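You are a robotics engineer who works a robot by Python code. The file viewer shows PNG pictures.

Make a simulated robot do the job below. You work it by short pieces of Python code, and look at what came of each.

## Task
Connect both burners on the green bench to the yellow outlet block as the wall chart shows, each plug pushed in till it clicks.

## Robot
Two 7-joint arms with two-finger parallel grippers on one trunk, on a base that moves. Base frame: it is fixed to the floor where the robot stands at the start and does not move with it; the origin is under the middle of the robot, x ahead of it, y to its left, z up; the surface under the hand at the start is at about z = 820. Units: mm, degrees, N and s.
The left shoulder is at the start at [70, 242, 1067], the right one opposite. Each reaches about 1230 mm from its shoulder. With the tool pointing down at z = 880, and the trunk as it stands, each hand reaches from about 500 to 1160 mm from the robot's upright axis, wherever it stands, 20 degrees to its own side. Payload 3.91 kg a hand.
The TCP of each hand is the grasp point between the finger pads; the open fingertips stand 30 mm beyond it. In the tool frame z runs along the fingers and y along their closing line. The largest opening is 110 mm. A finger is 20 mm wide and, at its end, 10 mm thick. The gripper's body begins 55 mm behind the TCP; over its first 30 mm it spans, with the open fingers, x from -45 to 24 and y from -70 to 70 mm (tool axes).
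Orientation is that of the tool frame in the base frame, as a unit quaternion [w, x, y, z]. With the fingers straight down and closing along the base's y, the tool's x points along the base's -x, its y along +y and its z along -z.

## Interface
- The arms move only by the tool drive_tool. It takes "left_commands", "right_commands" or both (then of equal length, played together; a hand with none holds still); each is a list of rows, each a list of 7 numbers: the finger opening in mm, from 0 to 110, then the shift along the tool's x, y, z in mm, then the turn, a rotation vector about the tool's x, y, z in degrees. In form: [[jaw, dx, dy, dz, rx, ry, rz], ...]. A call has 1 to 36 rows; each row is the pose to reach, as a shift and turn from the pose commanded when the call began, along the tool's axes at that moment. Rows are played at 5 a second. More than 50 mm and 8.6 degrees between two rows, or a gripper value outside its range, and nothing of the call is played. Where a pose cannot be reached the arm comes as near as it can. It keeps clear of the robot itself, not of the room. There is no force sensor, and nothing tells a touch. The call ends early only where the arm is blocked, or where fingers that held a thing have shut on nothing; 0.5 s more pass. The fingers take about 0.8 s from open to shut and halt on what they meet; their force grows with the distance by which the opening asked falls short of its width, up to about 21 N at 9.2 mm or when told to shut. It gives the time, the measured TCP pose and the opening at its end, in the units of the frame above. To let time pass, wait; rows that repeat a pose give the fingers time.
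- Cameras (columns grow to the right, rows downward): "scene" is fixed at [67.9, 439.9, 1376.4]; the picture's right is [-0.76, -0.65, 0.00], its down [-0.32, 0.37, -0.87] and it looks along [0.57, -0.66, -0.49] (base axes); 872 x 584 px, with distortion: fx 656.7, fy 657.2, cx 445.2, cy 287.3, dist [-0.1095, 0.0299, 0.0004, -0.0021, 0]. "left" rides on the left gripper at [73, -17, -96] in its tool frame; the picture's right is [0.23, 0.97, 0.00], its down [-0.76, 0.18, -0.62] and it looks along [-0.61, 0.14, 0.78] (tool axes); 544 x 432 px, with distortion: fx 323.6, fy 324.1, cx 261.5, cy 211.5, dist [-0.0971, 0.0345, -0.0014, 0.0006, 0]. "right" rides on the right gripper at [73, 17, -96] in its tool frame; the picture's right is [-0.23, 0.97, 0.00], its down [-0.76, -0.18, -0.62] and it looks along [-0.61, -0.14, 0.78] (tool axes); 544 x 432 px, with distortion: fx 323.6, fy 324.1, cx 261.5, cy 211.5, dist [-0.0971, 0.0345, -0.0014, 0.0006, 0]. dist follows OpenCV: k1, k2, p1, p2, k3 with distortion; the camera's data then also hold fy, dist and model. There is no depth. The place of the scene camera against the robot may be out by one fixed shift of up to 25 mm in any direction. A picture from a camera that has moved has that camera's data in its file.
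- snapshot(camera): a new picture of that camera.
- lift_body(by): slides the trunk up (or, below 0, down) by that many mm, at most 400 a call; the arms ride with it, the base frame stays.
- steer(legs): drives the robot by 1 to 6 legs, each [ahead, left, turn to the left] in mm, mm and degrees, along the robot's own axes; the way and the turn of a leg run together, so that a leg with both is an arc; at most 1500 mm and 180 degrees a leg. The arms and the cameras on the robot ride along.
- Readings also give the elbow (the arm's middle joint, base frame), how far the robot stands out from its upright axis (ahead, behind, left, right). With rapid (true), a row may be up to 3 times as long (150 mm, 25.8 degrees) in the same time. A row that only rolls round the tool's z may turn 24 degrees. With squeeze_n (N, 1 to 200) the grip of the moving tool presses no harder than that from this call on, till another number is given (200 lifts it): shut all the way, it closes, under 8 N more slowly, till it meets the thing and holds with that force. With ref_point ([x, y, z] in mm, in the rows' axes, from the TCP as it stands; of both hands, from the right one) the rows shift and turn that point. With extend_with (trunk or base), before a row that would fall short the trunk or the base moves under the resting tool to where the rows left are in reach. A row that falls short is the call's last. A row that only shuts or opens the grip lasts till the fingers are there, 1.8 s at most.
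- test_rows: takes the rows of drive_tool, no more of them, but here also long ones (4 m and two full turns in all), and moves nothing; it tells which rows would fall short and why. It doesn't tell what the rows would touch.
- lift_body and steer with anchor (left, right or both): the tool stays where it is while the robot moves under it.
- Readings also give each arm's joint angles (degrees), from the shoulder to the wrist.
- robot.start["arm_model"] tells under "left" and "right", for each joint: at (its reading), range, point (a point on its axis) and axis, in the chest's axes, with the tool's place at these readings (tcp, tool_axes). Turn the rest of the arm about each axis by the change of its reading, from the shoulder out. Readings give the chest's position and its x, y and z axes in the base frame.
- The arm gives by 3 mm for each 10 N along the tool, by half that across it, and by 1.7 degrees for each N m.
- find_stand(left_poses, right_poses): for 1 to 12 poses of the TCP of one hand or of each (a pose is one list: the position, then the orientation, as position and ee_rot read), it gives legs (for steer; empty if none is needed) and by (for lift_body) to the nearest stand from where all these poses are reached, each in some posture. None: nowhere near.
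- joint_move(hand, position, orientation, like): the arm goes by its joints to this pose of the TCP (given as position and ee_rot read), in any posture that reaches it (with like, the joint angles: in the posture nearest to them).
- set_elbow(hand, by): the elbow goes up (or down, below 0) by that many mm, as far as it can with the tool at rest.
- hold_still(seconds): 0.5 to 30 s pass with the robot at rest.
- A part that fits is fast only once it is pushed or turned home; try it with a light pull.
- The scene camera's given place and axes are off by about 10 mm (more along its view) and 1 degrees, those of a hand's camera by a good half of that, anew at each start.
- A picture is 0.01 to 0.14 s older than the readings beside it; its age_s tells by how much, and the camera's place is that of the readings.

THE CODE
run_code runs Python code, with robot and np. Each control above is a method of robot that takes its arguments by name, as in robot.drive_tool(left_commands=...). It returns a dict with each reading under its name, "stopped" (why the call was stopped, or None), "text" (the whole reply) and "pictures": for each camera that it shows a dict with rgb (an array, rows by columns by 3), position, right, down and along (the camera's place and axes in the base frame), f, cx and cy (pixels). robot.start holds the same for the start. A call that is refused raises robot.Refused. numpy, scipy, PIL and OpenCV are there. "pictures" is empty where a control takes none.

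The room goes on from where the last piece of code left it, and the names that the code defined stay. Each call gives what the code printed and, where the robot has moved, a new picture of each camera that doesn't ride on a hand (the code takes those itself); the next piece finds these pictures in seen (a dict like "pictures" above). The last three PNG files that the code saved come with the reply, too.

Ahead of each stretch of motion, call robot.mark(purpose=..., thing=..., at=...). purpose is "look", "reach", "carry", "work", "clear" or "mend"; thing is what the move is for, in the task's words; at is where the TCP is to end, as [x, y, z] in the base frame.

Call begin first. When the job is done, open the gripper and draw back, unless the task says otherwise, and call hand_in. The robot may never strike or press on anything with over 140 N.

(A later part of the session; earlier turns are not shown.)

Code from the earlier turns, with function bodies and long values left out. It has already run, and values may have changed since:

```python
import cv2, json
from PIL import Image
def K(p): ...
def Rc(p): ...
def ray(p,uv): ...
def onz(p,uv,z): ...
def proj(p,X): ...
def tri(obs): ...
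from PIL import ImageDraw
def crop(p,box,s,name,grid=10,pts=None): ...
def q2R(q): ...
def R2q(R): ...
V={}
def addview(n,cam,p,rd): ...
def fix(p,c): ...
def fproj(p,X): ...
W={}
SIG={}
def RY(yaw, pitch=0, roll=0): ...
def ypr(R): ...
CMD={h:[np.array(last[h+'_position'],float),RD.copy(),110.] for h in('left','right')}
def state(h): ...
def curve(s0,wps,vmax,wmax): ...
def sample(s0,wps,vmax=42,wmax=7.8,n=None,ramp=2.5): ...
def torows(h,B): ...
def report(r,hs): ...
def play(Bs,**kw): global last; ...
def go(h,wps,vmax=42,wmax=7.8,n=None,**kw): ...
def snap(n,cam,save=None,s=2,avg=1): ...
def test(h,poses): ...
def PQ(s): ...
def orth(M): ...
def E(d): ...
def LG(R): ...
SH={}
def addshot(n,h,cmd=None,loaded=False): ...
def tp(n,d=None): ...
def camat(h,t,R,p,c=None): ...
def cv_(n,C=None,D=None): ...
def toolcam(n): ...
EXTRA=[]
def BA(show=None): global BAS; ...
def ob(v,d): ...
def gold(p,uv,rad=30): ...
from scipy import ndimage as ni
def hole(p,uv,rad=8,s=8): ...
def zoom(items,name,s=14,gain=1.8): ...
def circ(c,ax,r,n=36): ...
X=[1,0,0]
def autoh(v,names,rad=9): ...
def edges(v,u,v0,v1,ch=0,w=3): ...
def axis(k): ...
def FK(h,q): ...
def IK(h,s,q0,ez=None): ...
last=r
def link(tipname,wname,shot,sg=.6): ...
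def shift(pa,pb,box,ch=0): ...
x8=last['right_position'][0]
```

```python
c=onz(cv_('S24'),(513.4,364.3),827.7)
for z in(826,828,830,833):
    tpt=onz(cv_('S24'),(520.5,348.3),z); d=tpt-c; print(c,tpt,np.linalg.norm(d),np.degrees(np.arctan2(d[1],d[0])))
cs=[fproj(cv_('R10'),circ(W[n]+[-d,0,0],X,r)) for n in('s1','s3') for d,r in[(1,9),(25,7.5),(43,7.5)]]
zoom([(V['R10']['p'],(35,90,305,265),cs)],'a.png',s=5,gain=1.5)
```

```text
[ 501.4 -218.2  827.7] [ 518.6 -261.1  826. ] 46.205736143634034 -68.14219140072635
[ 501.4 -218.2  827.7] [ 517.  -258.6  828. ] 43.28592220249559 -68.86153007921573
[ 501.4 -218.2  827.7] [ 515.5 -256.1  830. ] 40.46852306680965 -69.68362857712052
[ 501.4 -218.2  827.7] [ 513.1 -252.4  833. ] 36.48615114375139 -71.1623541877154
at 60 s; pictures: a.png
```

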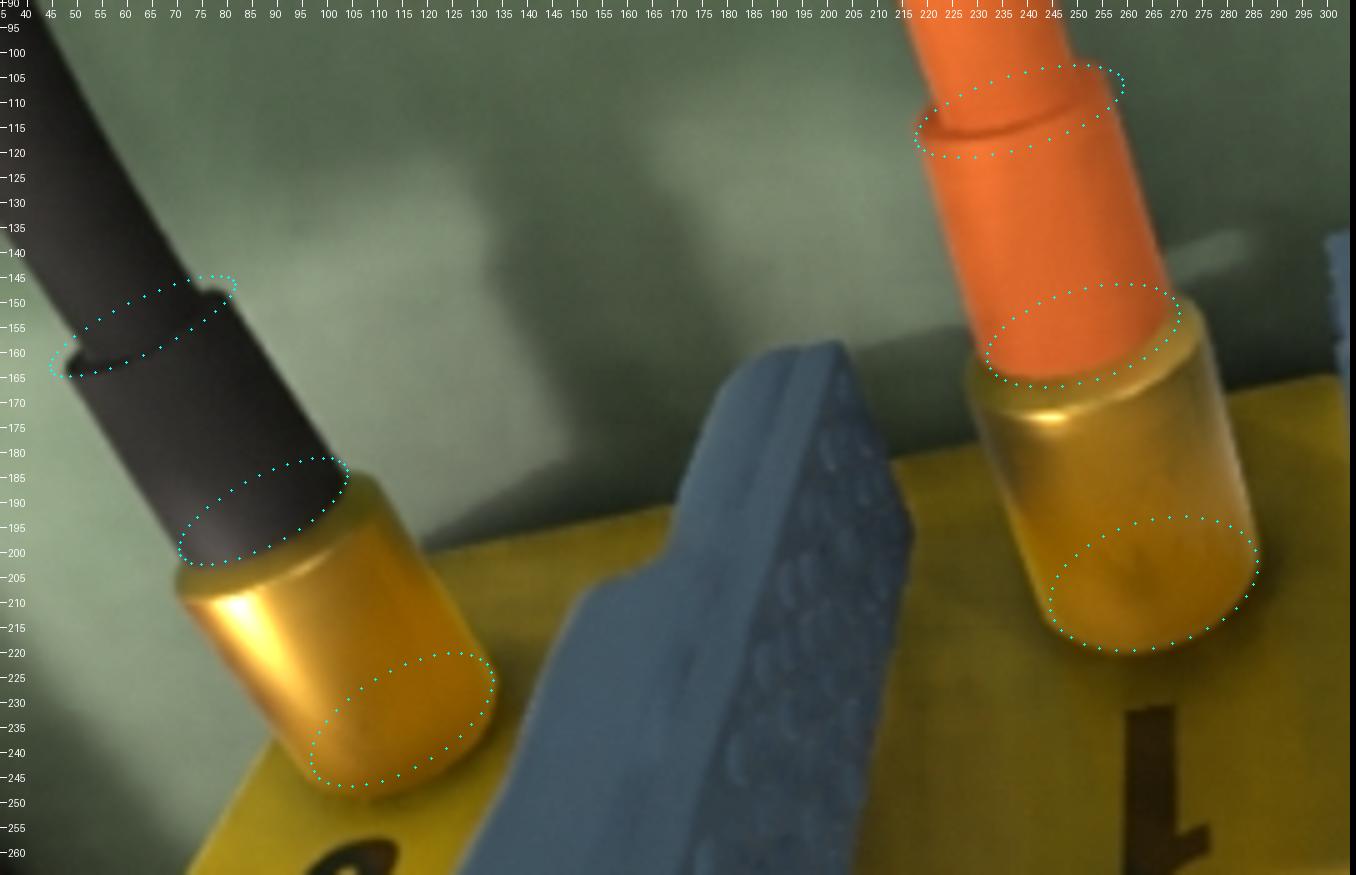

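```python
def rect(v,x,y0,y1,z0,z1,s=12,gain=None):
    yy,zz=np.meshgrid(np.linspace(y1,y0,int((y1-y0)*s)),np.linspace(z1,z0,int((z1-z0)*s)))
    uv=fproj(cv_(v),np.c_[np.full(yy.size,x),yy.ravel(),zz.ravel()]).astype(np.float32)
    a=cv2.remap(V[v]['p']['rgb'],uv[:,0].reshape(yy.shape),uv[:,1].reshape(yy.shape),cv2.INTER_CUBIC).astype(float)
    a=np.clip(a*150/np.median(a[...,0]),0,255).astype(np.uint8); im=Image.fromarray(a);d=ImageDraw.Draw(im)
    for z in range(int(z0)+1,int(z1)):
        y=(z1-z)*s; d.line([0,y,12 if z%5==0 else 5,y],fill='white')
        if z%5==0: d.text((14,y-5),str(z),fill='white')
    d.text((60,3),v,fill='white'); return im
ims=[rect('R5',667.7,192,222,840,892),rect('L16',667.7,192,222,840,892),rect('R10',667.7,192,222,840,892),rect('L2',667.7,120.5,150.5,840,892),rect('L16',667.7,120.5,150.5,840,892),rect('R10',667.7,120.5,150.5,840,892)]
o=Image.new('RGB',(3*365,2*630))
for i,im in enumerate(ims): o.paste(im,(i%3*365,i//3*630))
o.save('a.png')
```

```text
at 60 s; pictures: a.png
```

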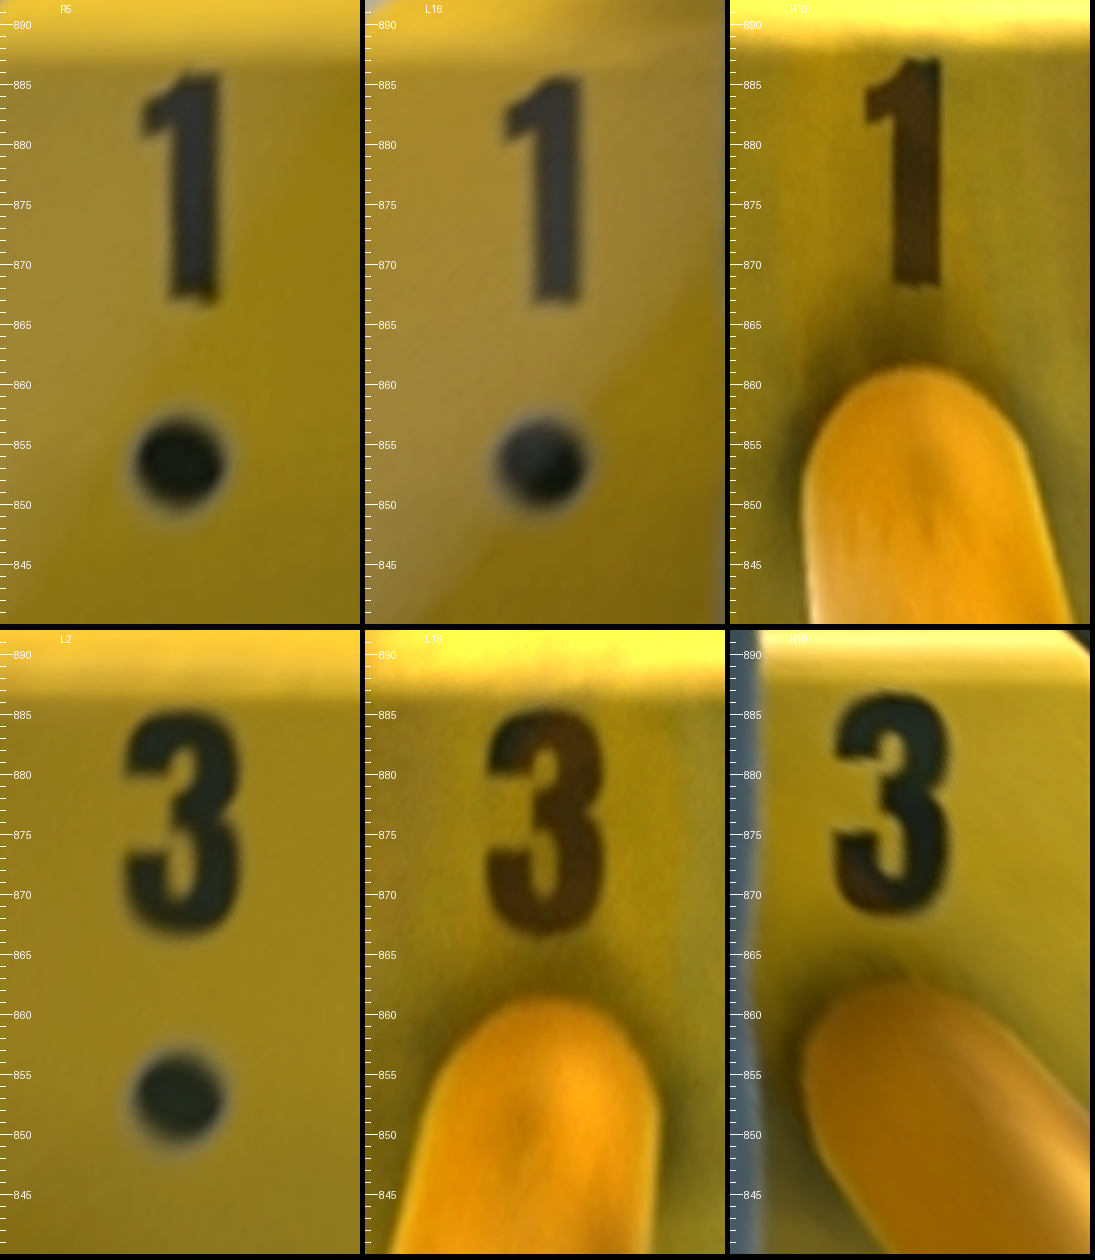

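```python
for n,h in(('R8','right'),('R9','right'),('L14','left'),('L15','left')): addshot(n,h,loaded=True)
ims=[rect(v,667.7,192,222,850,880,s=16) for v in('R8','R9','R10')]+[rect(v,667.7,120.5,150.5,850,880,s=16) for v in('L14','L15','L16')]
o=Image.new('RGB',(3*485,2*485))
for i,im in enumerate(ims): o.paste(im,(i%3*485,i//3*485))
o.save('a.png')
for v,du in(('R8',0),('R9',0),('R10',3)): print(v,edges(v,230+du,100,122,ch=1),edges(v,242+du,150,168,ch=0),edges(v,260+du,208,222+du),edges(v,261+du,222+du,238))
for v,du in(('L14',0),('L15',0),('L16',-1)): print(v,edges(v,261+du,205,214-5*du,w=1),edges(v,254+du,214-6*du,228,w=1))
ims=[rect('L5',667.3,-4,26,840,880,s=14),rect('L9',667.3,-4,26,840,880,s=14),rect('R5',667.3,-4,26,840,880,s=14)]
o=Image.new('RGB',(3*425,560))
for i,im in enumerate(ims): o.paste(im,(i*425,0))
o.save('b.png')
```

```text
R8 108.01 165.13 214.84 225.74
R9 108.05 165.28 214.85 226.7
R10 116.46 164.86 219.64 231.28
L14 209.93 216.58
L15 209.79 217.19
L16 215.92 223.66
at 60 s; pictures: a.png, b.png
```

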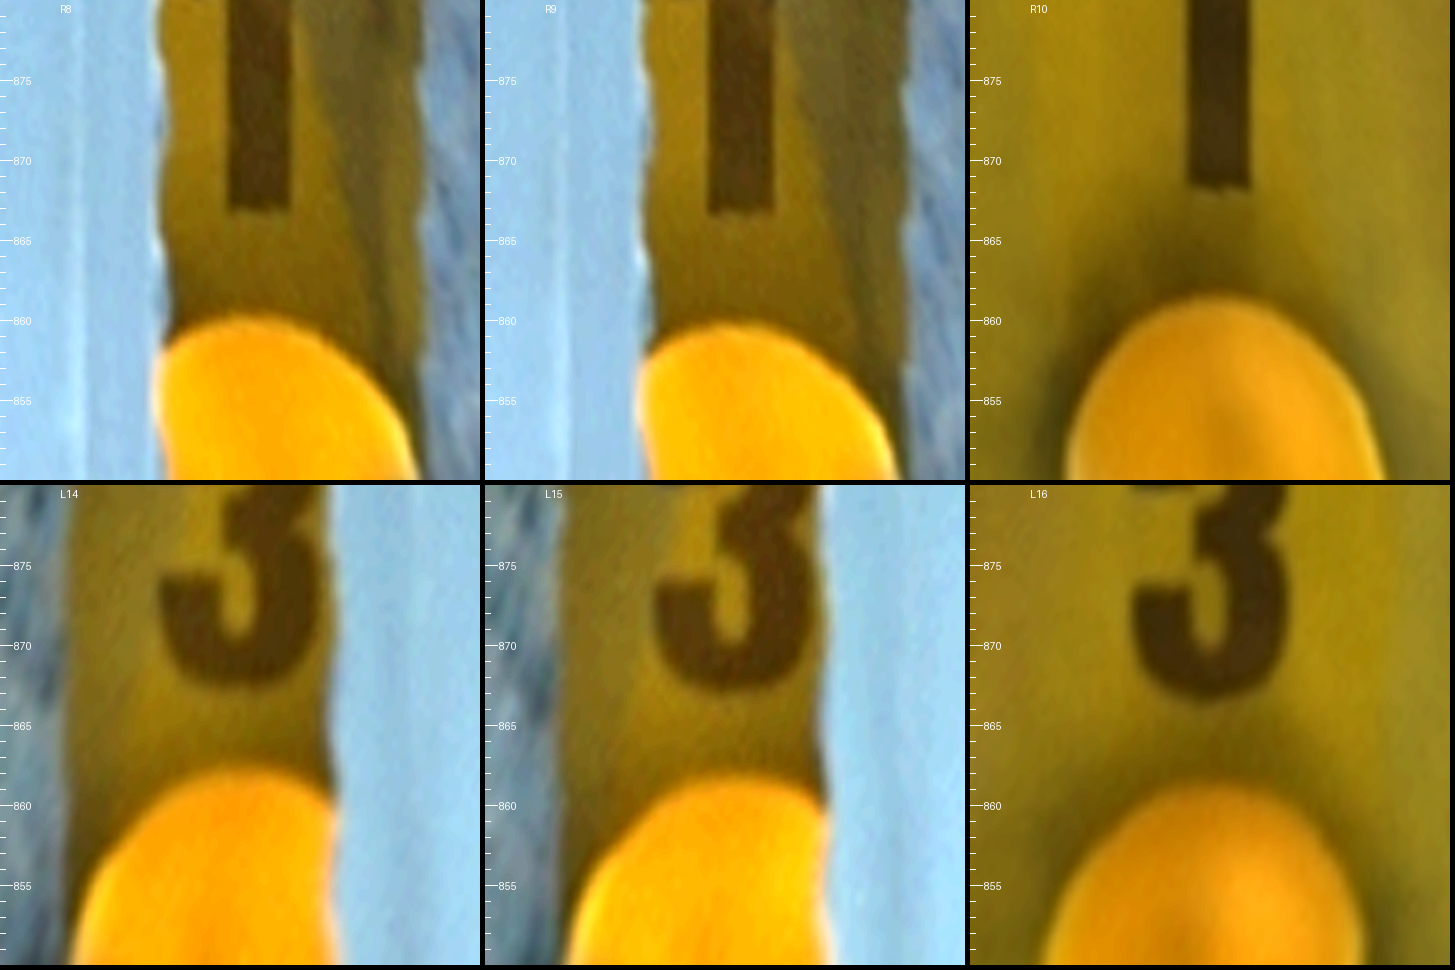

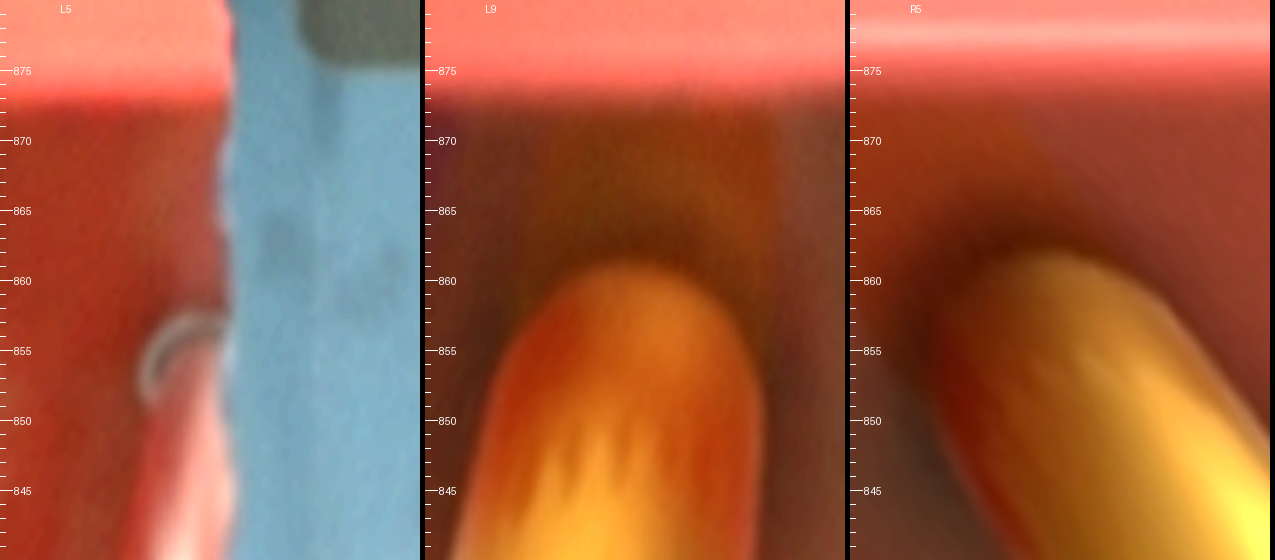

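```python
def rectarr(v,x,y0,y1,z0,z1,s=6):
    yy,zz=np.meshgrid(np.arange(y0,y1,1/s),np.arange(z0,z1,1/s))
    uv=fproj(cv_(v),np.c_[np.full(yy.size,x),yy.ravel(),zz.ravel()])
    g=ni.map_coordinates(V[v]['p']['rgb'][...,1].astype(float),[uv[:,1],uv[:,0]],order=3).reshape(yy.shape)
    g=np.log(np.maximum(g,1)+5); return (ni.gaussian_filter(g,2)-ni.gaussian_filter(g,8)).astype(np.float32)
def match(name,ref,vs,y,z,hw=6,hh=4,x=667.7):
    T=rectarr(ref,x,y-hw-3,y+hw+3,z-hh-3,z+hh+3)[18:-18,18:-18]; ob(ref,{name:tuple(fproj(cv_(ref),np.array([x,y,z]))[0])}); SIG[name]=.4
    for v in vs:
        I=rectarr(v,x,y-hw-3,y+hw+3,z-hh-3,z+hh+3); m=cv2.matchTemplate(I,T,cv2.TM_CCOEFF_NORMED); i,j=np.unravel_index(m.argmax(),m.shape)
        print(name,v,round(j/6-3,2),round(i/6-3,2),round(float(m.max()),2)); ob(v,{name:tuple(fproj(cv_(v),np.array([x,y+j/6-3,z+i/6-3]))[0])})
match('d1a','R5',['L16','R10'],206,869);match('d1b','R5',['L16','R10'],207,881)
match('d3a','L2',['L16','R10','L10'],135.5,870);match('d3b','L2',['L16','R10'],135.5,880)
for n in('R8','R9','L14','L15'): SH.pop(n)
BA(['d1','d3','s1','s3'])
def ovl(v,n,rb): return [fproj(cv_(v),circ(W[n]+[-d,0,0],X,r,48)) for d,r in[(1,9),(24.5,rb),(42.5,rb)]]
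zoom([(V['S24']['p'],(176,440,221,480),ovl('S24','s1',7.2)),(V['S24']['p'],(227,410,272,450),ovl('S24','s3',6.8))],'a.png',s=18,gain=1.4)
zoom([(V['R10']['p'],(35,90,305,265),ovl('R10','s1',7.2)+ovl('R10','s3',6.8))],'b.png',s=5,gain=1.5)
snap('L19','left',avg=4); addshot('L19','left')
zoom([(V['L19']['p'],(0,0,80,130),ovl('L19','s1',7.2))],'c.png',s=8,gain=1.5)
```

```text
d1a L16 0.17 -0.33 0.99
d1a R10 0.67 1.0 0.95
d1b L16 0.33 -0.33 0.99
d1b R10 0.67 1.0 0.97
d3a L16 0.17 0.0 0.96
d3a R10 1.67 1.67 0.96
d3a L10 0.17 -0.17 0.99
d3b L16 0.17 0.17 0.97
d3b R10 1.83 1.33 0.96
scene [-3.5, -13.95, -6.79, 0.0, 0.09, -0.29] +- [2.1 2.8 1.3 0.2 0.1 0.1]
left [-2.68, 0.77, 3.88, 0.06, 0.39, -0.12] +- [0.4 0.4 0.4 0.1 0.1 0.1]
right [3.25, -1.61, 14.89, 0.38, -0.38, -0.31] +- [0.7 0.6 0.5 0.3 0.3 0.1]
off {'left': array([-2. ,  1.2,  0.9]), 'right': array([ 0. , -0.9, -0.3])}
s1 [667.6 207.  853.5] +- [0.4 0.4 0.5] {'L0': 0.3, 'L1': 0.2, 'L12': 0.2, 'L16': 0.1, 'L17': 0.0, 'L18': 0.1, 'L2': 0.2, 'L4': 0.1, 'R5': 0.1, 'R6': 0.2, 'S0': 0.3}
s3 [667.7 135.4 853.2] +- [0.4 0.4 0.5] {'L0': 0.2, 'L10': 0.1, 'L12': 0.1, 'L2': 0.1, 'L3': 0.1, 'L4': 0.3, 'L5': 0.0, 'L6': 0.0, 'L9': 0.0, 'S0': 0.2}
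d1a [667.9 206.3 868.6] +- [0.6 0.4 0.7] {'L16': 0.0, 'R10': 0.1, 'R5': 0.2}
d1b [667.8 207.3 880.8] +- [0.6 0.5 0.7] {'L16': 0.1, 'R10': 0.0, 'R5': 0.2}
d3a [667.9 135.7 869.9] +- [0.4 0.3 0.5] {'L10': 0.1, 'L16': 0.1, 'L2': 0.1, 'R10': 0.3}
d3b [668.1 135.8 879.7] +- [0.4 0.3 0.5] {'L16': 0.2, 'L2': 0.1, 'R10': 0.1}
at 60 s; pictures: a.png, b.png, c.png
```

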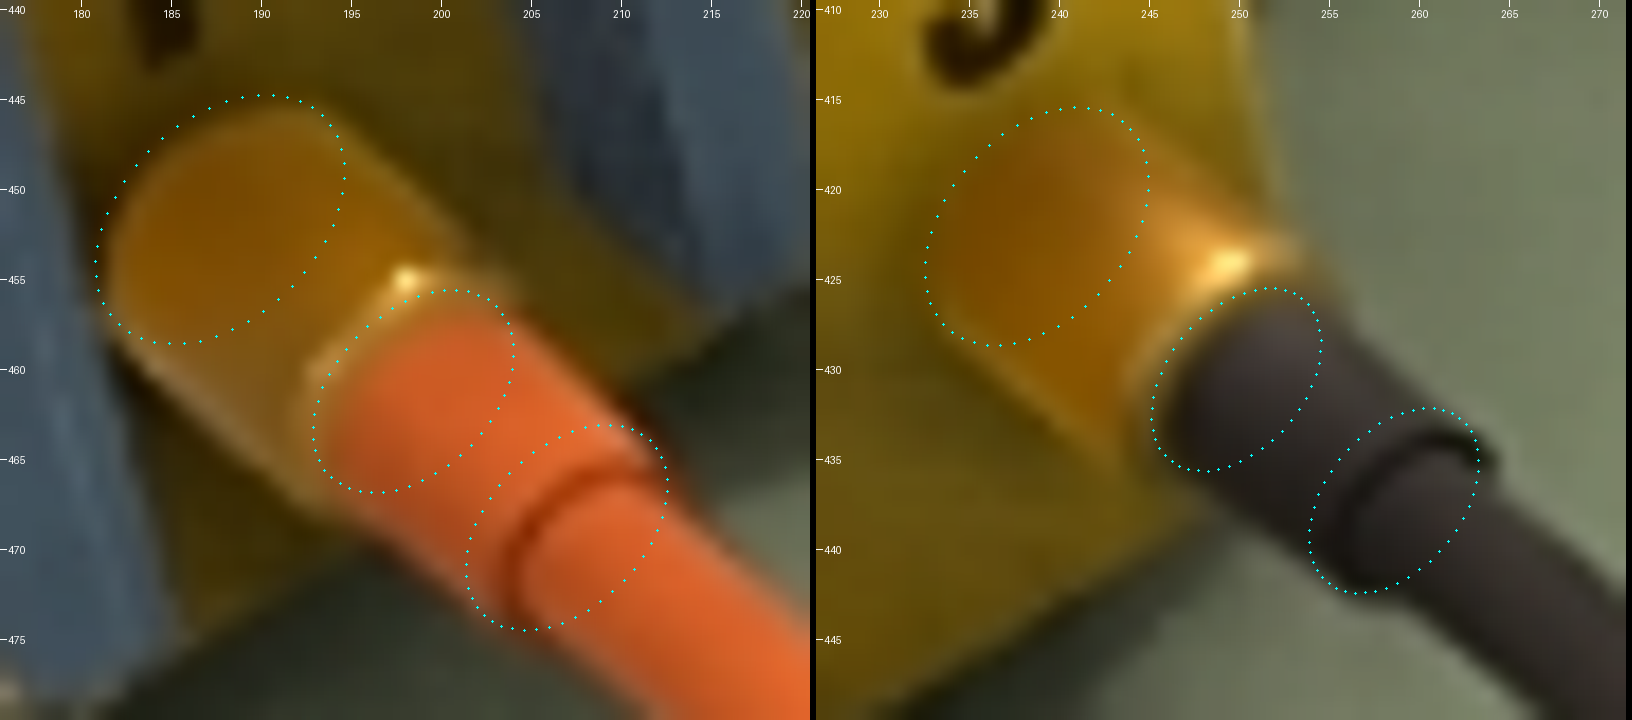

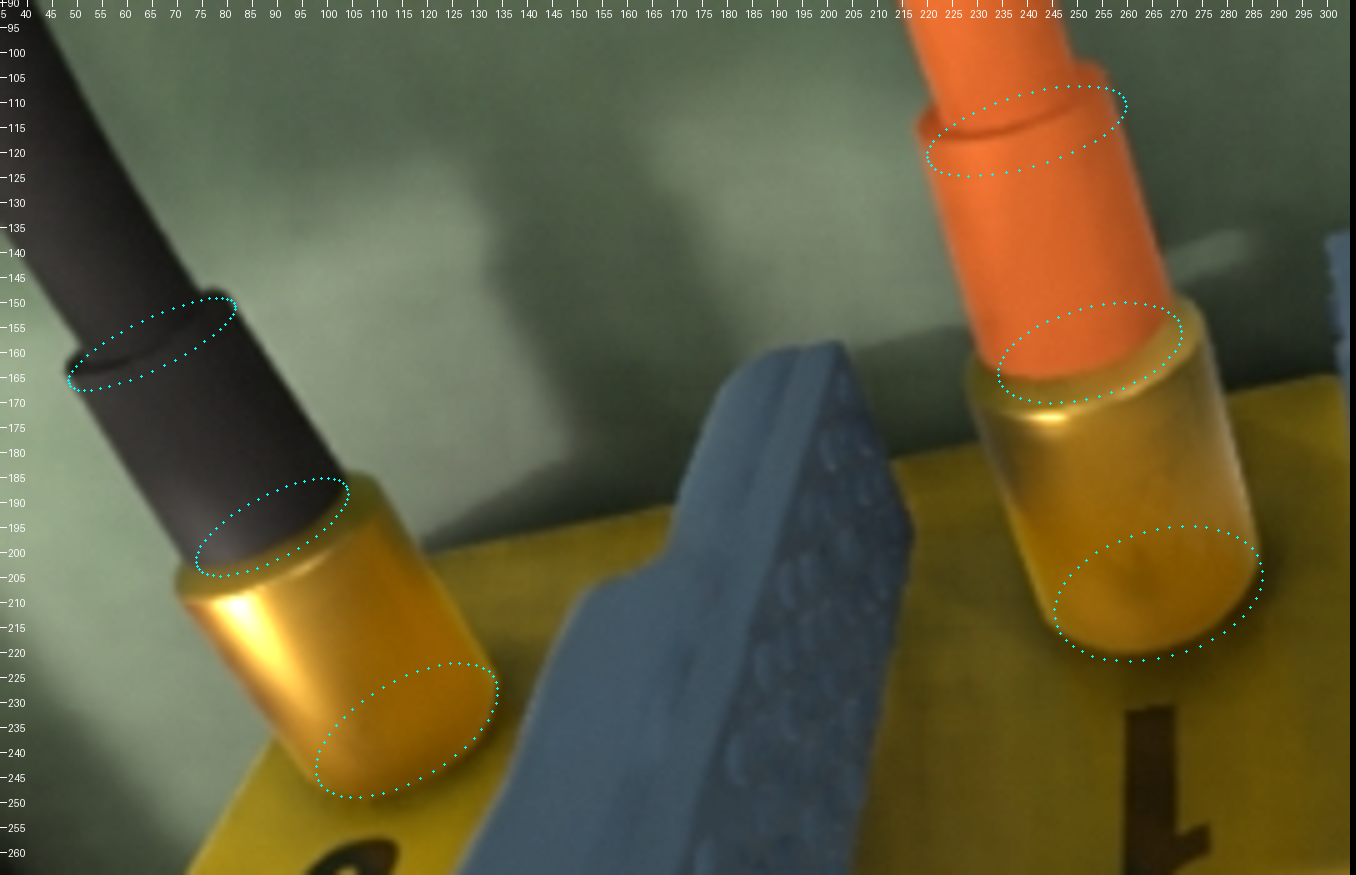

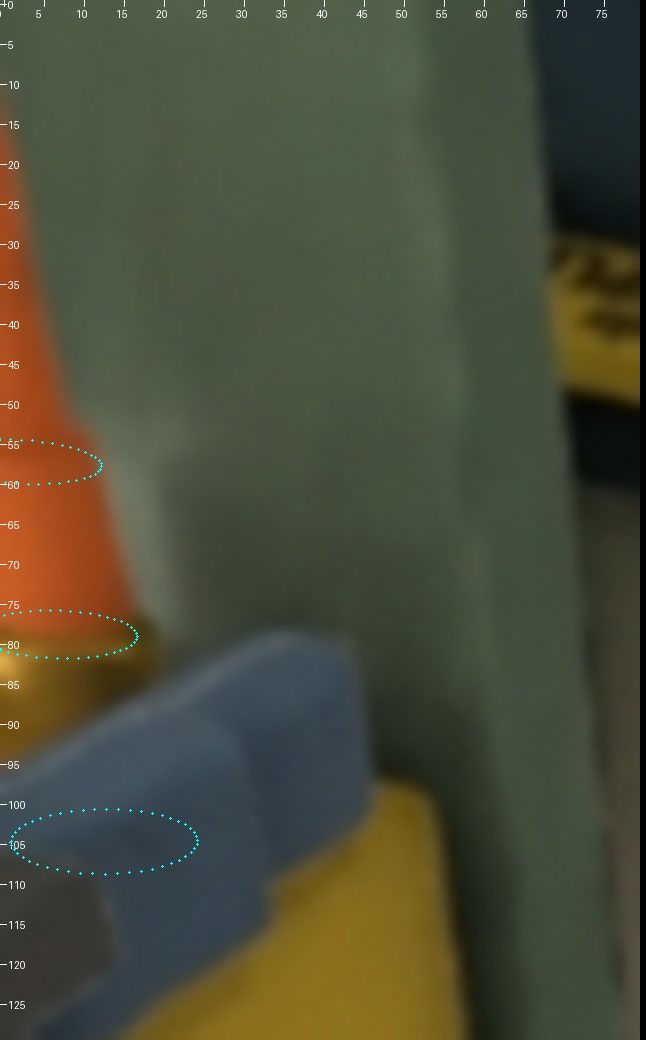

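```python
robot.mark(purpose='work',thing='press the plug in outlet 1 fully home',at=[652,207.3,878])
r=play({'right':[np.r_[state('right')[:6],0]]})
snap('R11','right',avg=2)
go('right',[[657,207.3,877.2,0,0.4,0,0]],vmax=3)
snap('R12','right',avg=2)
zoom([(V['R11']['p'],(205,90,305,290),[]),(V['R12']['p'],(205,90,305,290),[])],'b.png',s=6)
for v in('R10','R11','R12'): print(v,edges(v,263,208,224),edges(v,264,224,238))
```

```text
stopped None clock 61.2
right [649.5, 207.6, 879.1] [0.0, -0.23, 0.23] gap 17.7 cmd [649.7 207.5 879.1   0.   -0.    0.    0. ] 
  j [101.9, 8.7, -101.7, 100.4, 99.6, -77.9, 89.6] elbow [601.0, -286.1, 1171.3]
 base [1.0, 1.8, -0.1] chest [8.1, 5.8, 1066.5]
stopped None clock 62.5
right [652.3, 207.7, 877.4] [-0.0, -0.46, -0.34] gap 17.7 cmd [657.  207.3 877.2   0.    0.4   0.    0. ] 
  j [101.7, 8.4, -101.8, 99.6, 100.0, -78.5, 88.9] elbow [601.1, -285.3, 1167.9]
 base [0.9, 1.8, -0.1] chest [7.3, 4.1, 1065.2]
R10 219.64 231.28
R11 220.32 231.72
R12 220.25 228.91
at 63 s; pictures: scene, b.png
```

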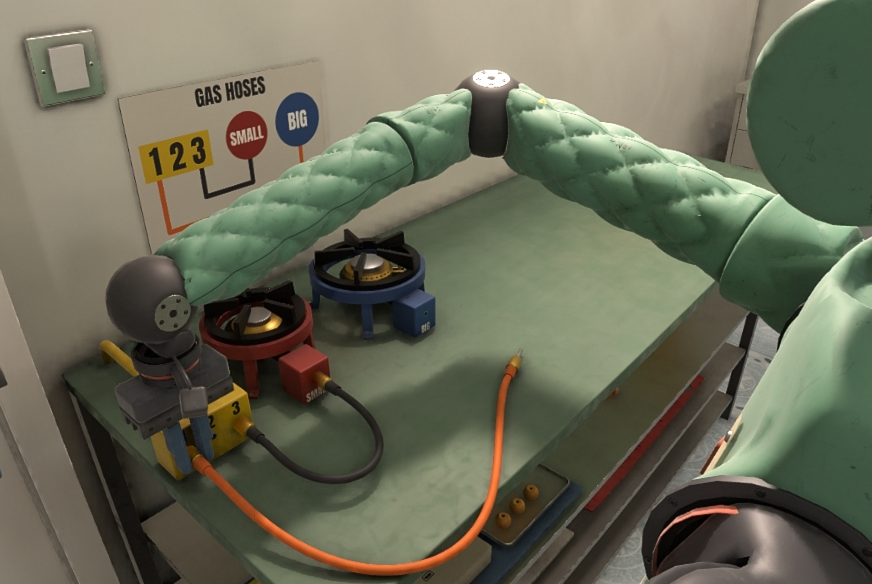

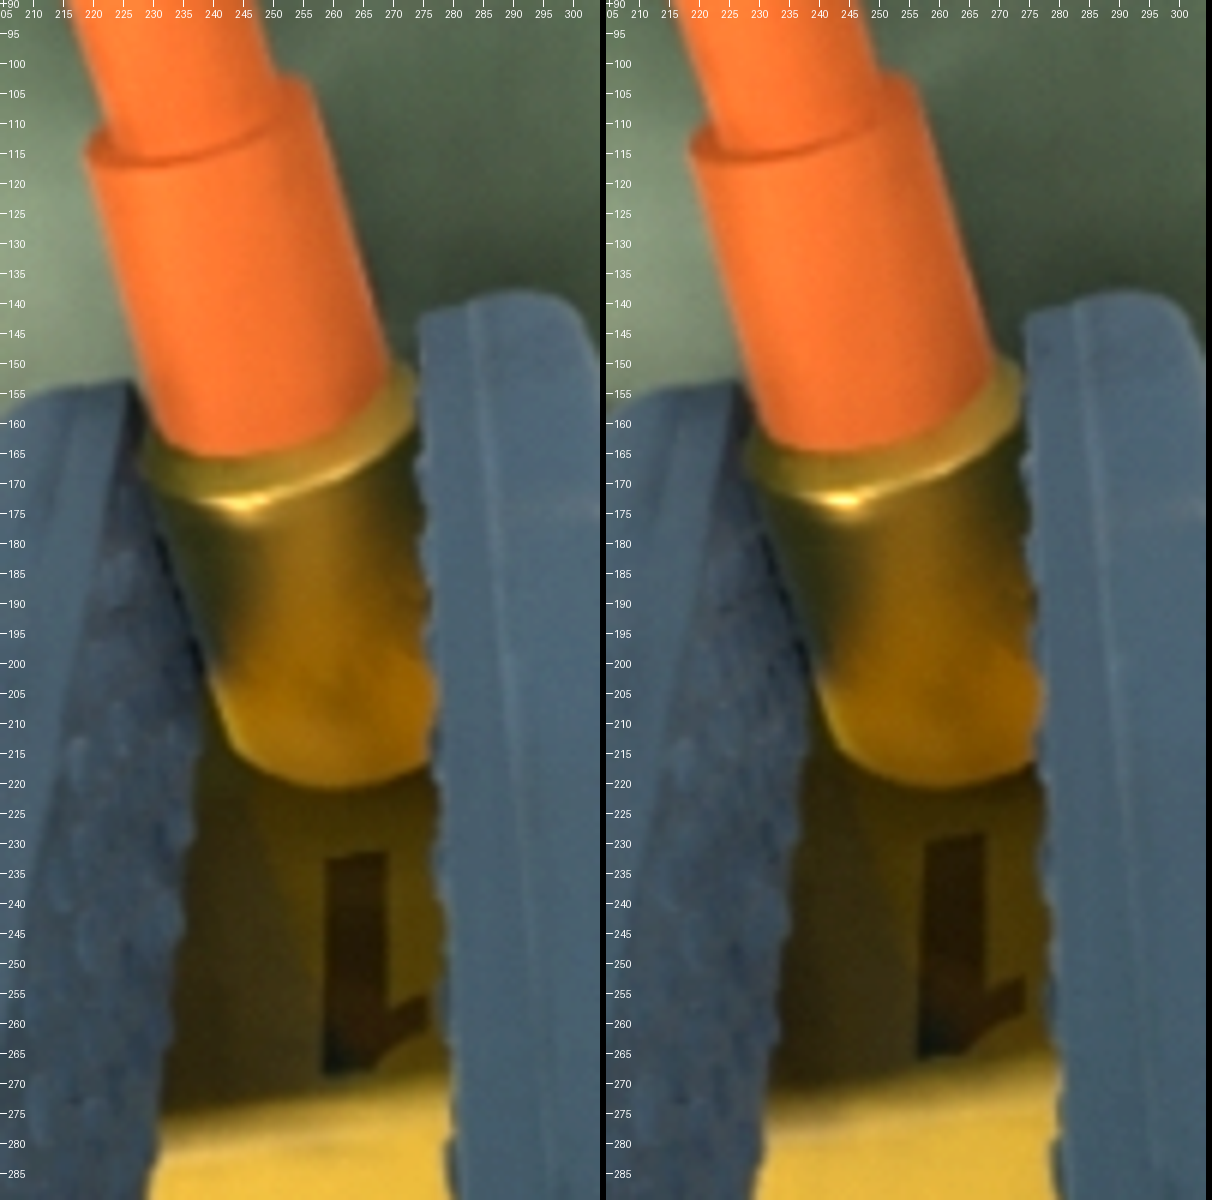

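```python
robot.mark(purpose='work',thing='light pull on the plug in outlet 1',at=[648,207.4,879])
go('right',[[647.7,207.4,879.1,0,0,0,0]],vmax=6)
snap('R13','right',avg=2)
for v in('R13',): print(v,edges(v,263,208,224),edges(v,264,225,238))
ims=[rect(v,667.3,-14,38,820,878,s=9) for v in('L4','L5','S1','L9','R5','L12')]
o=Image.new('RGB',(3*472,2*526))
for i,im in enumerate(ims): o.paste(im,(i%3*472,i//3*526))
o.save('b.png')
```

```text
stopped None clock 63.6
right [651.2, 206.1, 877.6] [-0.11, 0.34, 0.11] gap 17.5 cmd [647.7 207.4 879.1   0.   -0.    0.    0. ] 
  j [101.9, 8.6, -101.6, 100.6, 99.0, -78.0, 90.0] elbow [600.3, -290.9, 1170.2]
 base [1.3, 1.8, -0.1] chest [10.4, 4.9, 1065.3]
R13 220.28 229.42
at 64 s; pictures: scene, b.png
```

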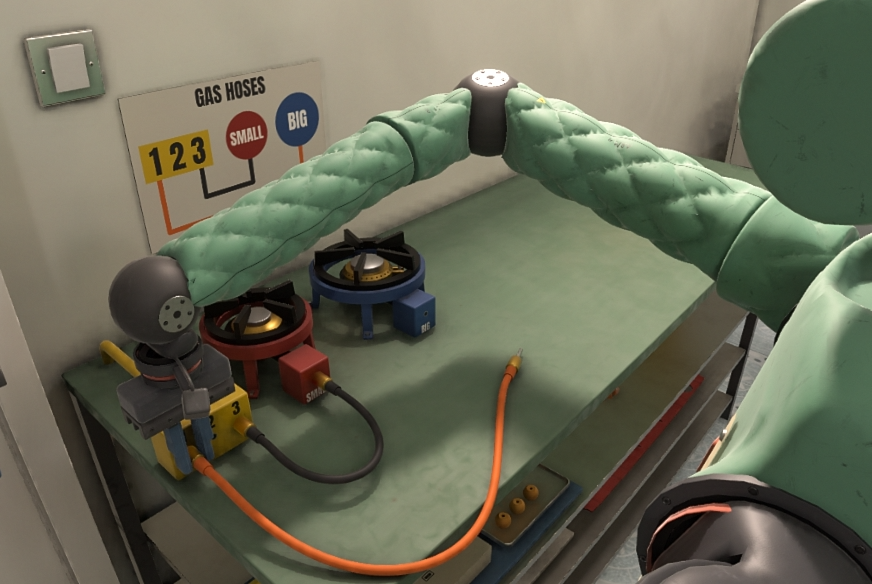

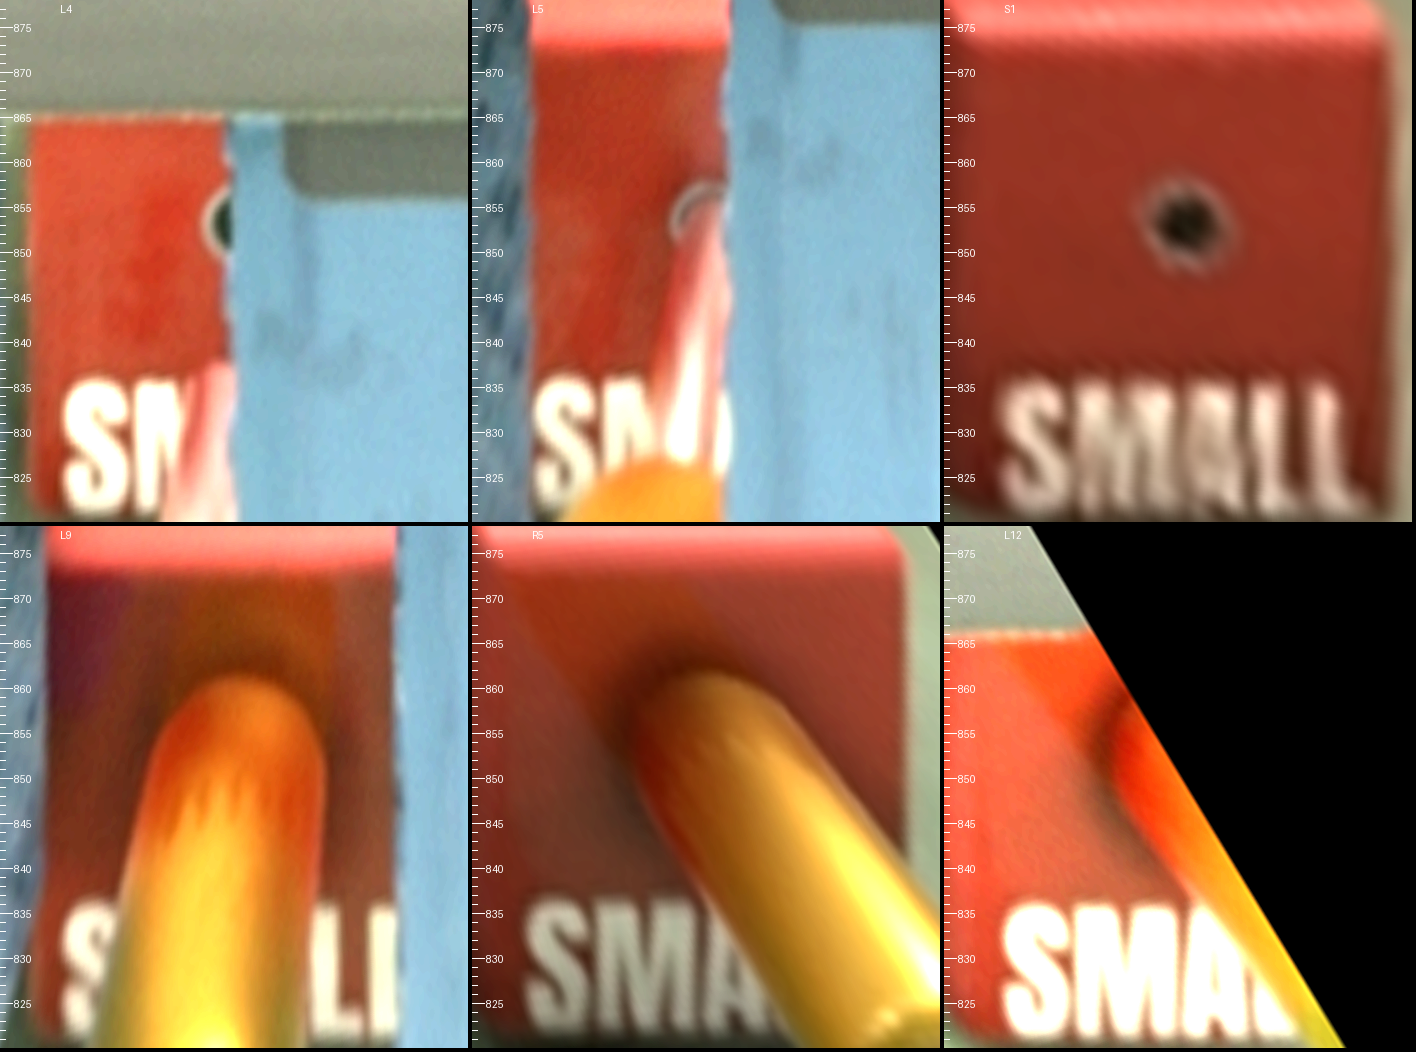

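```python
test('right',[[634,204,925,0,0,0,38],[560,0,950,-36,0,0,38],[501,-216,897,-69.4,1,0,38],[501,-216,852,-69.4,2,0,38],[540,-214,876,-45,0,0,0],[611,-208,878,0,0,0,0],[660,-208,878,0,0,0,0]])
```

```text
every row is in reach
at 64 s; pictures: scene
```

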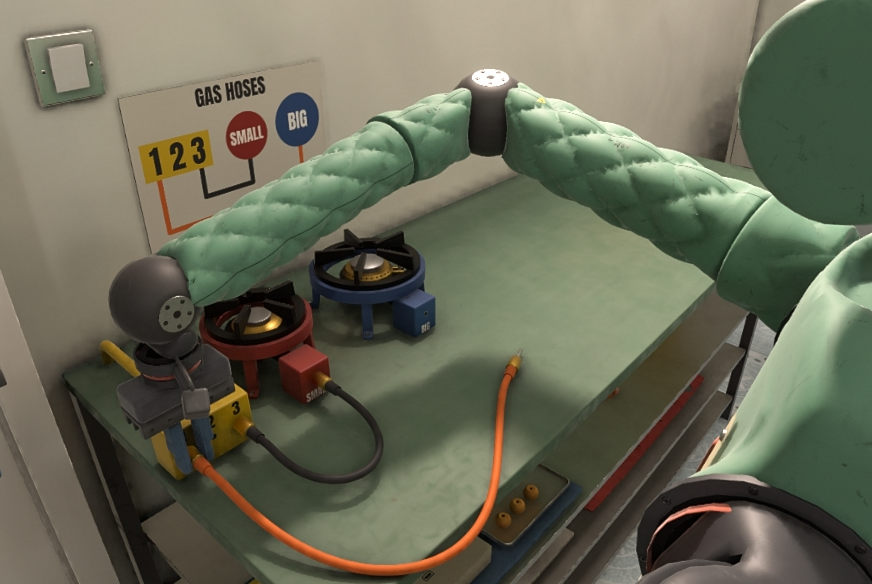

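```python
robot.mark(purpose='clear',thing='plug in outlet 1',at=[648,207.4,879])
r=play({'right':[np.r_[state('right')[:6],38]]})
snap('R14','right',avg=3); addshot('R14','right')
print(edges('R14',264,212,227),edges('R14',265,227,242))
snap('S25','scene',avg=2); print(shift(V['S24']['p'],V['S25']['p'],(498,345,528,385)))
robot.mark(purpose='reach',thing='other plug of the orange hose',at=[501,-216,852])
go('right',[[638,205,916,-1,0,0,38],[565,0,940,-36,0,0,38],[501,-215.5,897,-69.4,1.5,0,38]],vmax=44)
snap('R15','right','a.png',avg=3); addshot('R15','right'); snap('S26','scene',avg=3)
zoom([(V['R15']['p'],(190,70,330,215),[])],'b.png',s=8,gain=1.3)
zoom([(V['S26']['p'],(490,325,545,395),[])],'c.png',s=14,gain=1.4)
```

```text
stopped None clock 64.4
right [646.6, 208.5, 878.4] [0.0, -0.11, 0.11] gap 37.5 cmd [647.7 207.4 879.1   0.   -0.    0.   38. ] 
  j [101.8, 8.6, -101.5, 100.6, 99.5, -78.1, 89.9] elbow [597.3, -289.7, 1170.2]
 base [0.9, 1.8, -0.1] chest [8.9, 4.1, 1066.1]
224.52 236.34
[-0.1  0. ]
stopped None clock 67.5
right [502.4, -216.6, 895.7] [-69.54, 1.4, -0.01] gap 37.5 cmd [ 501.  -215.5  897.   -69.4    1.5    0.    38. ] 
  j [113.3, 58.9, -112.5, 140.2, 94.8, -80.5, 148.1] elbow [358.7, -687.1, 1177.2]
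 base [1.0, 1.8, -0.1] chest [7.6, 0.3, 1068.3]
at 68 s; pictures: scene, a.png, b.png, c.png
```

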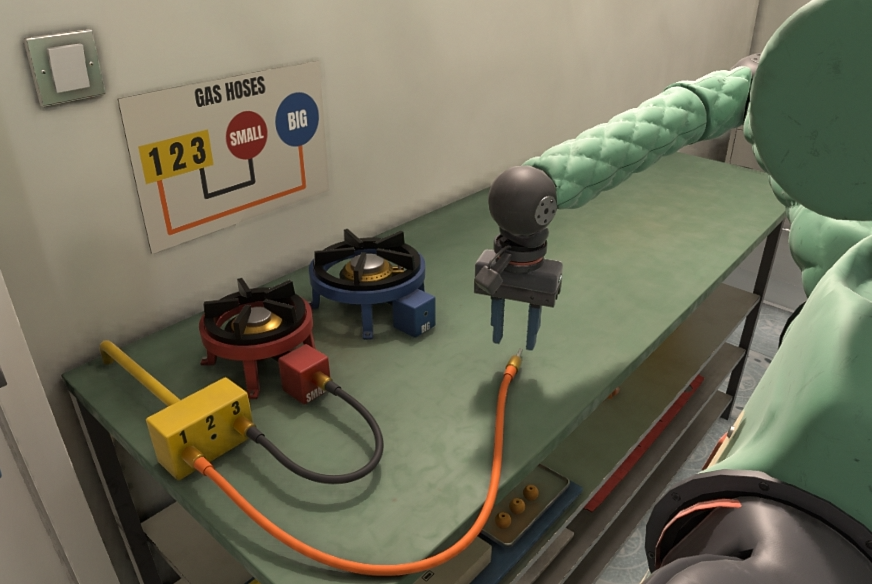

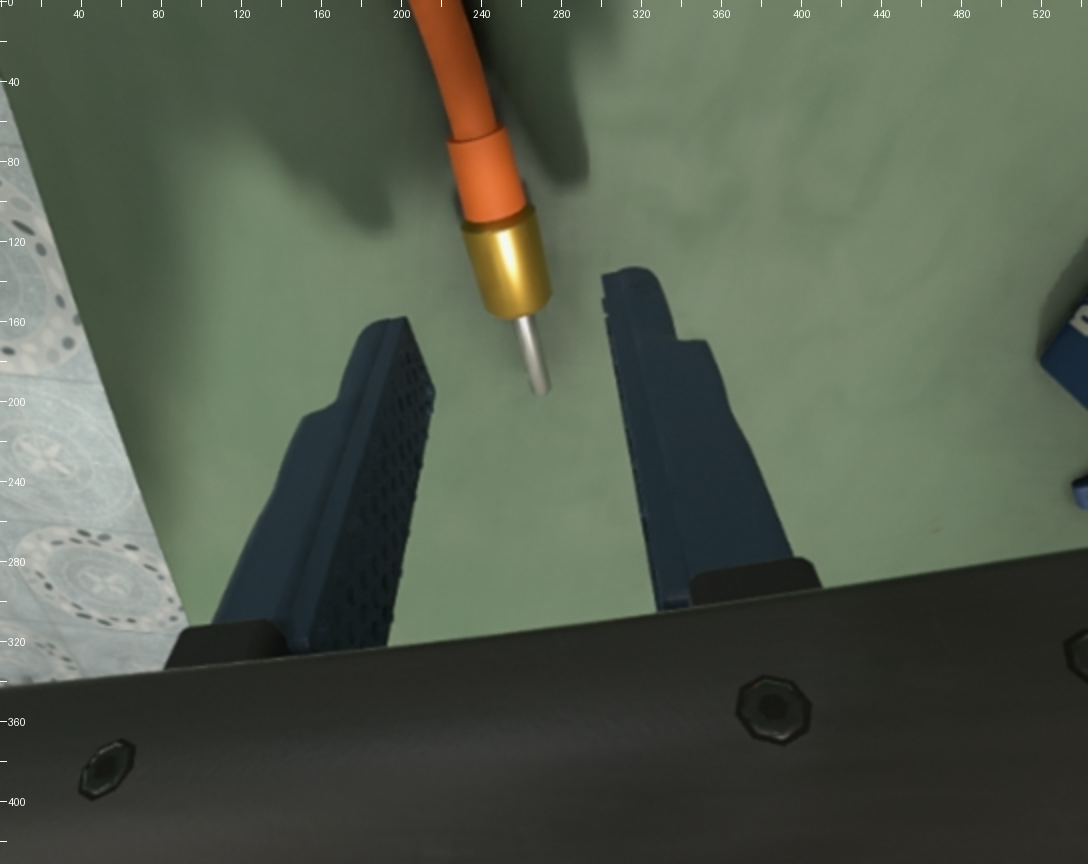

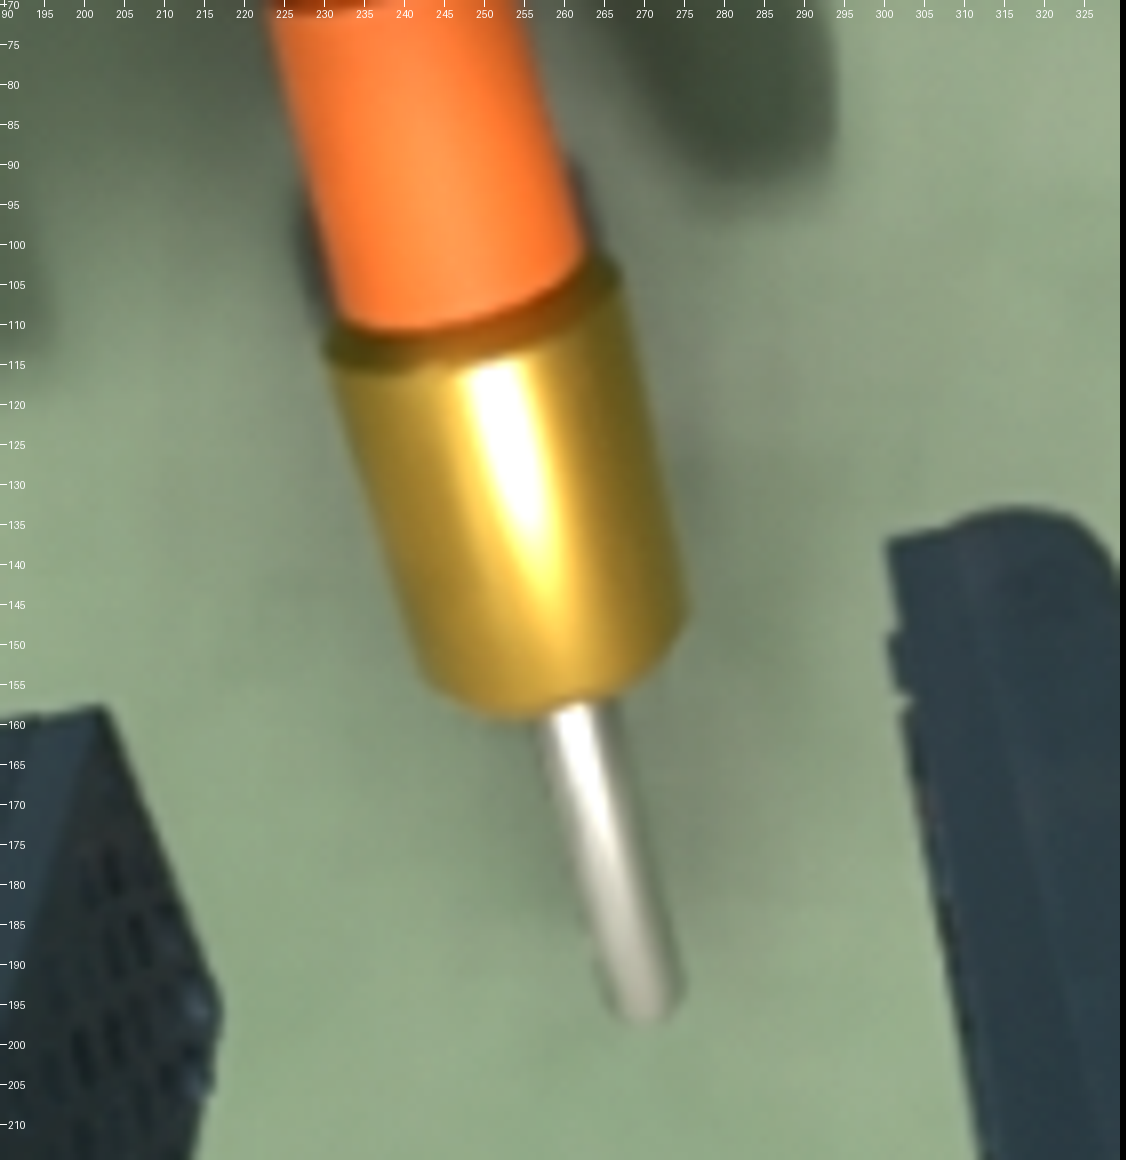

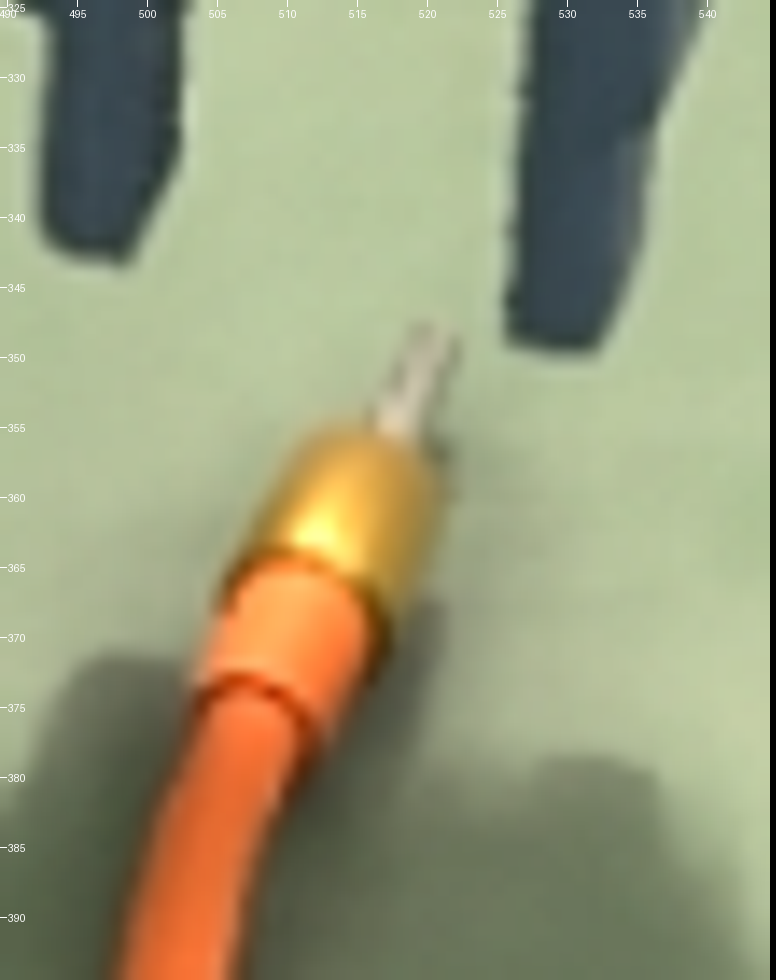

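```python
ims=[rect('R10',667.7,192,222,845,890),rect('R14',667.7,192,222,845,890),rect('R14',667.7,120.5,150.5,845,890)]
o=Image.new('RGB',(3*365,540))
for i,im in enumerate(ims): o.paste(im,(i*365,0))
o.save('a.png')
print(edges('R14',264,218,232),edges('R14',265,232,245))
ob('R15',{'oB2 tip':(270.1,195.3),'oB2 c':(253.2,129)});ob('S26',{'oB2 tip':(520.5,348.4),'oB2 c':(513.3,364.3)});SIG['oB2 c']=.5;SIG['oB2 tip']=.5
EXTRA.append(lambda X:[(X['oB2 c'][2]-X['oA c'][2])/.5,(np.linalg.norm(X['oB2 c']-X['oB2 tip'])-np.linalg.norm(X['oA c']-X['oA tip']))/.3])
BA(['oB2','oA','blue hole']);axis('oB2')
t,R=tp('R15');print(t,ypr(R),R.T@(W['oB2 c']-t),R.T@(W['oB2 tip']-t),t-CMD['right'][0])
```

```text
226.35 236.34
scene [-3.17, -14.67, -7.37, -0.04, 0.08, -0.31] +- [2.1 2.6 1.3 0.2 0.1 0.1]
left [-2.69, 0.79, 3.87, 0.07, 0.4, -0.12] +- [0.4 0.4 0.4 0.1 0.1 0.1]
right [3.19, -1.57, 14.84, 0.4, -0.35, -0.32] +- [0.7 0.6 0.5 0.3 0.3 0.1]
off {'left': array([-2. ,  1.3,  0.9]), 'right': array([ 0.2, -0.9, -0.4])}
blue hole [ 666.3 -209.1  853.3] +- [0.7 0.6 1. ] {'R4': 0.0, 'S0': 0.1}
oA tip [ 578.9 -535.5  828. ] +- [0.5 0.7 0.8] {'R1': 0.3, 'R2': 0.2, 'S18': 0.6}
oA c [ 577.1 -494.1  827.7] +- [0.5 0.6 0.8] {'R1': 0.2, 'R2': 0.1, 'S18': 0.2}
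oB2 tip [ 515.4 -257.3  829.1] +- [0.7 1.  1. ] {'R15': 0.1, 'S26': 0.4}
oB2 c [ 501.1 -218.4  827.8] +- [0.6 0.8 0.9] {'R15': 0.1, 'S26': 0.3}
oB2 len 41.37897609578606 yaw -69.8338634286581 pitch 1.80559901229561
[ 502.6 -216.7  896.4] [-69.5   1.4   0. ] [ 0.6 -2.1 68.6] [-40.8  -2.3  68.3] [ 1.6 -1.2 -0.6]
at 68 s; pictures: a.png
```

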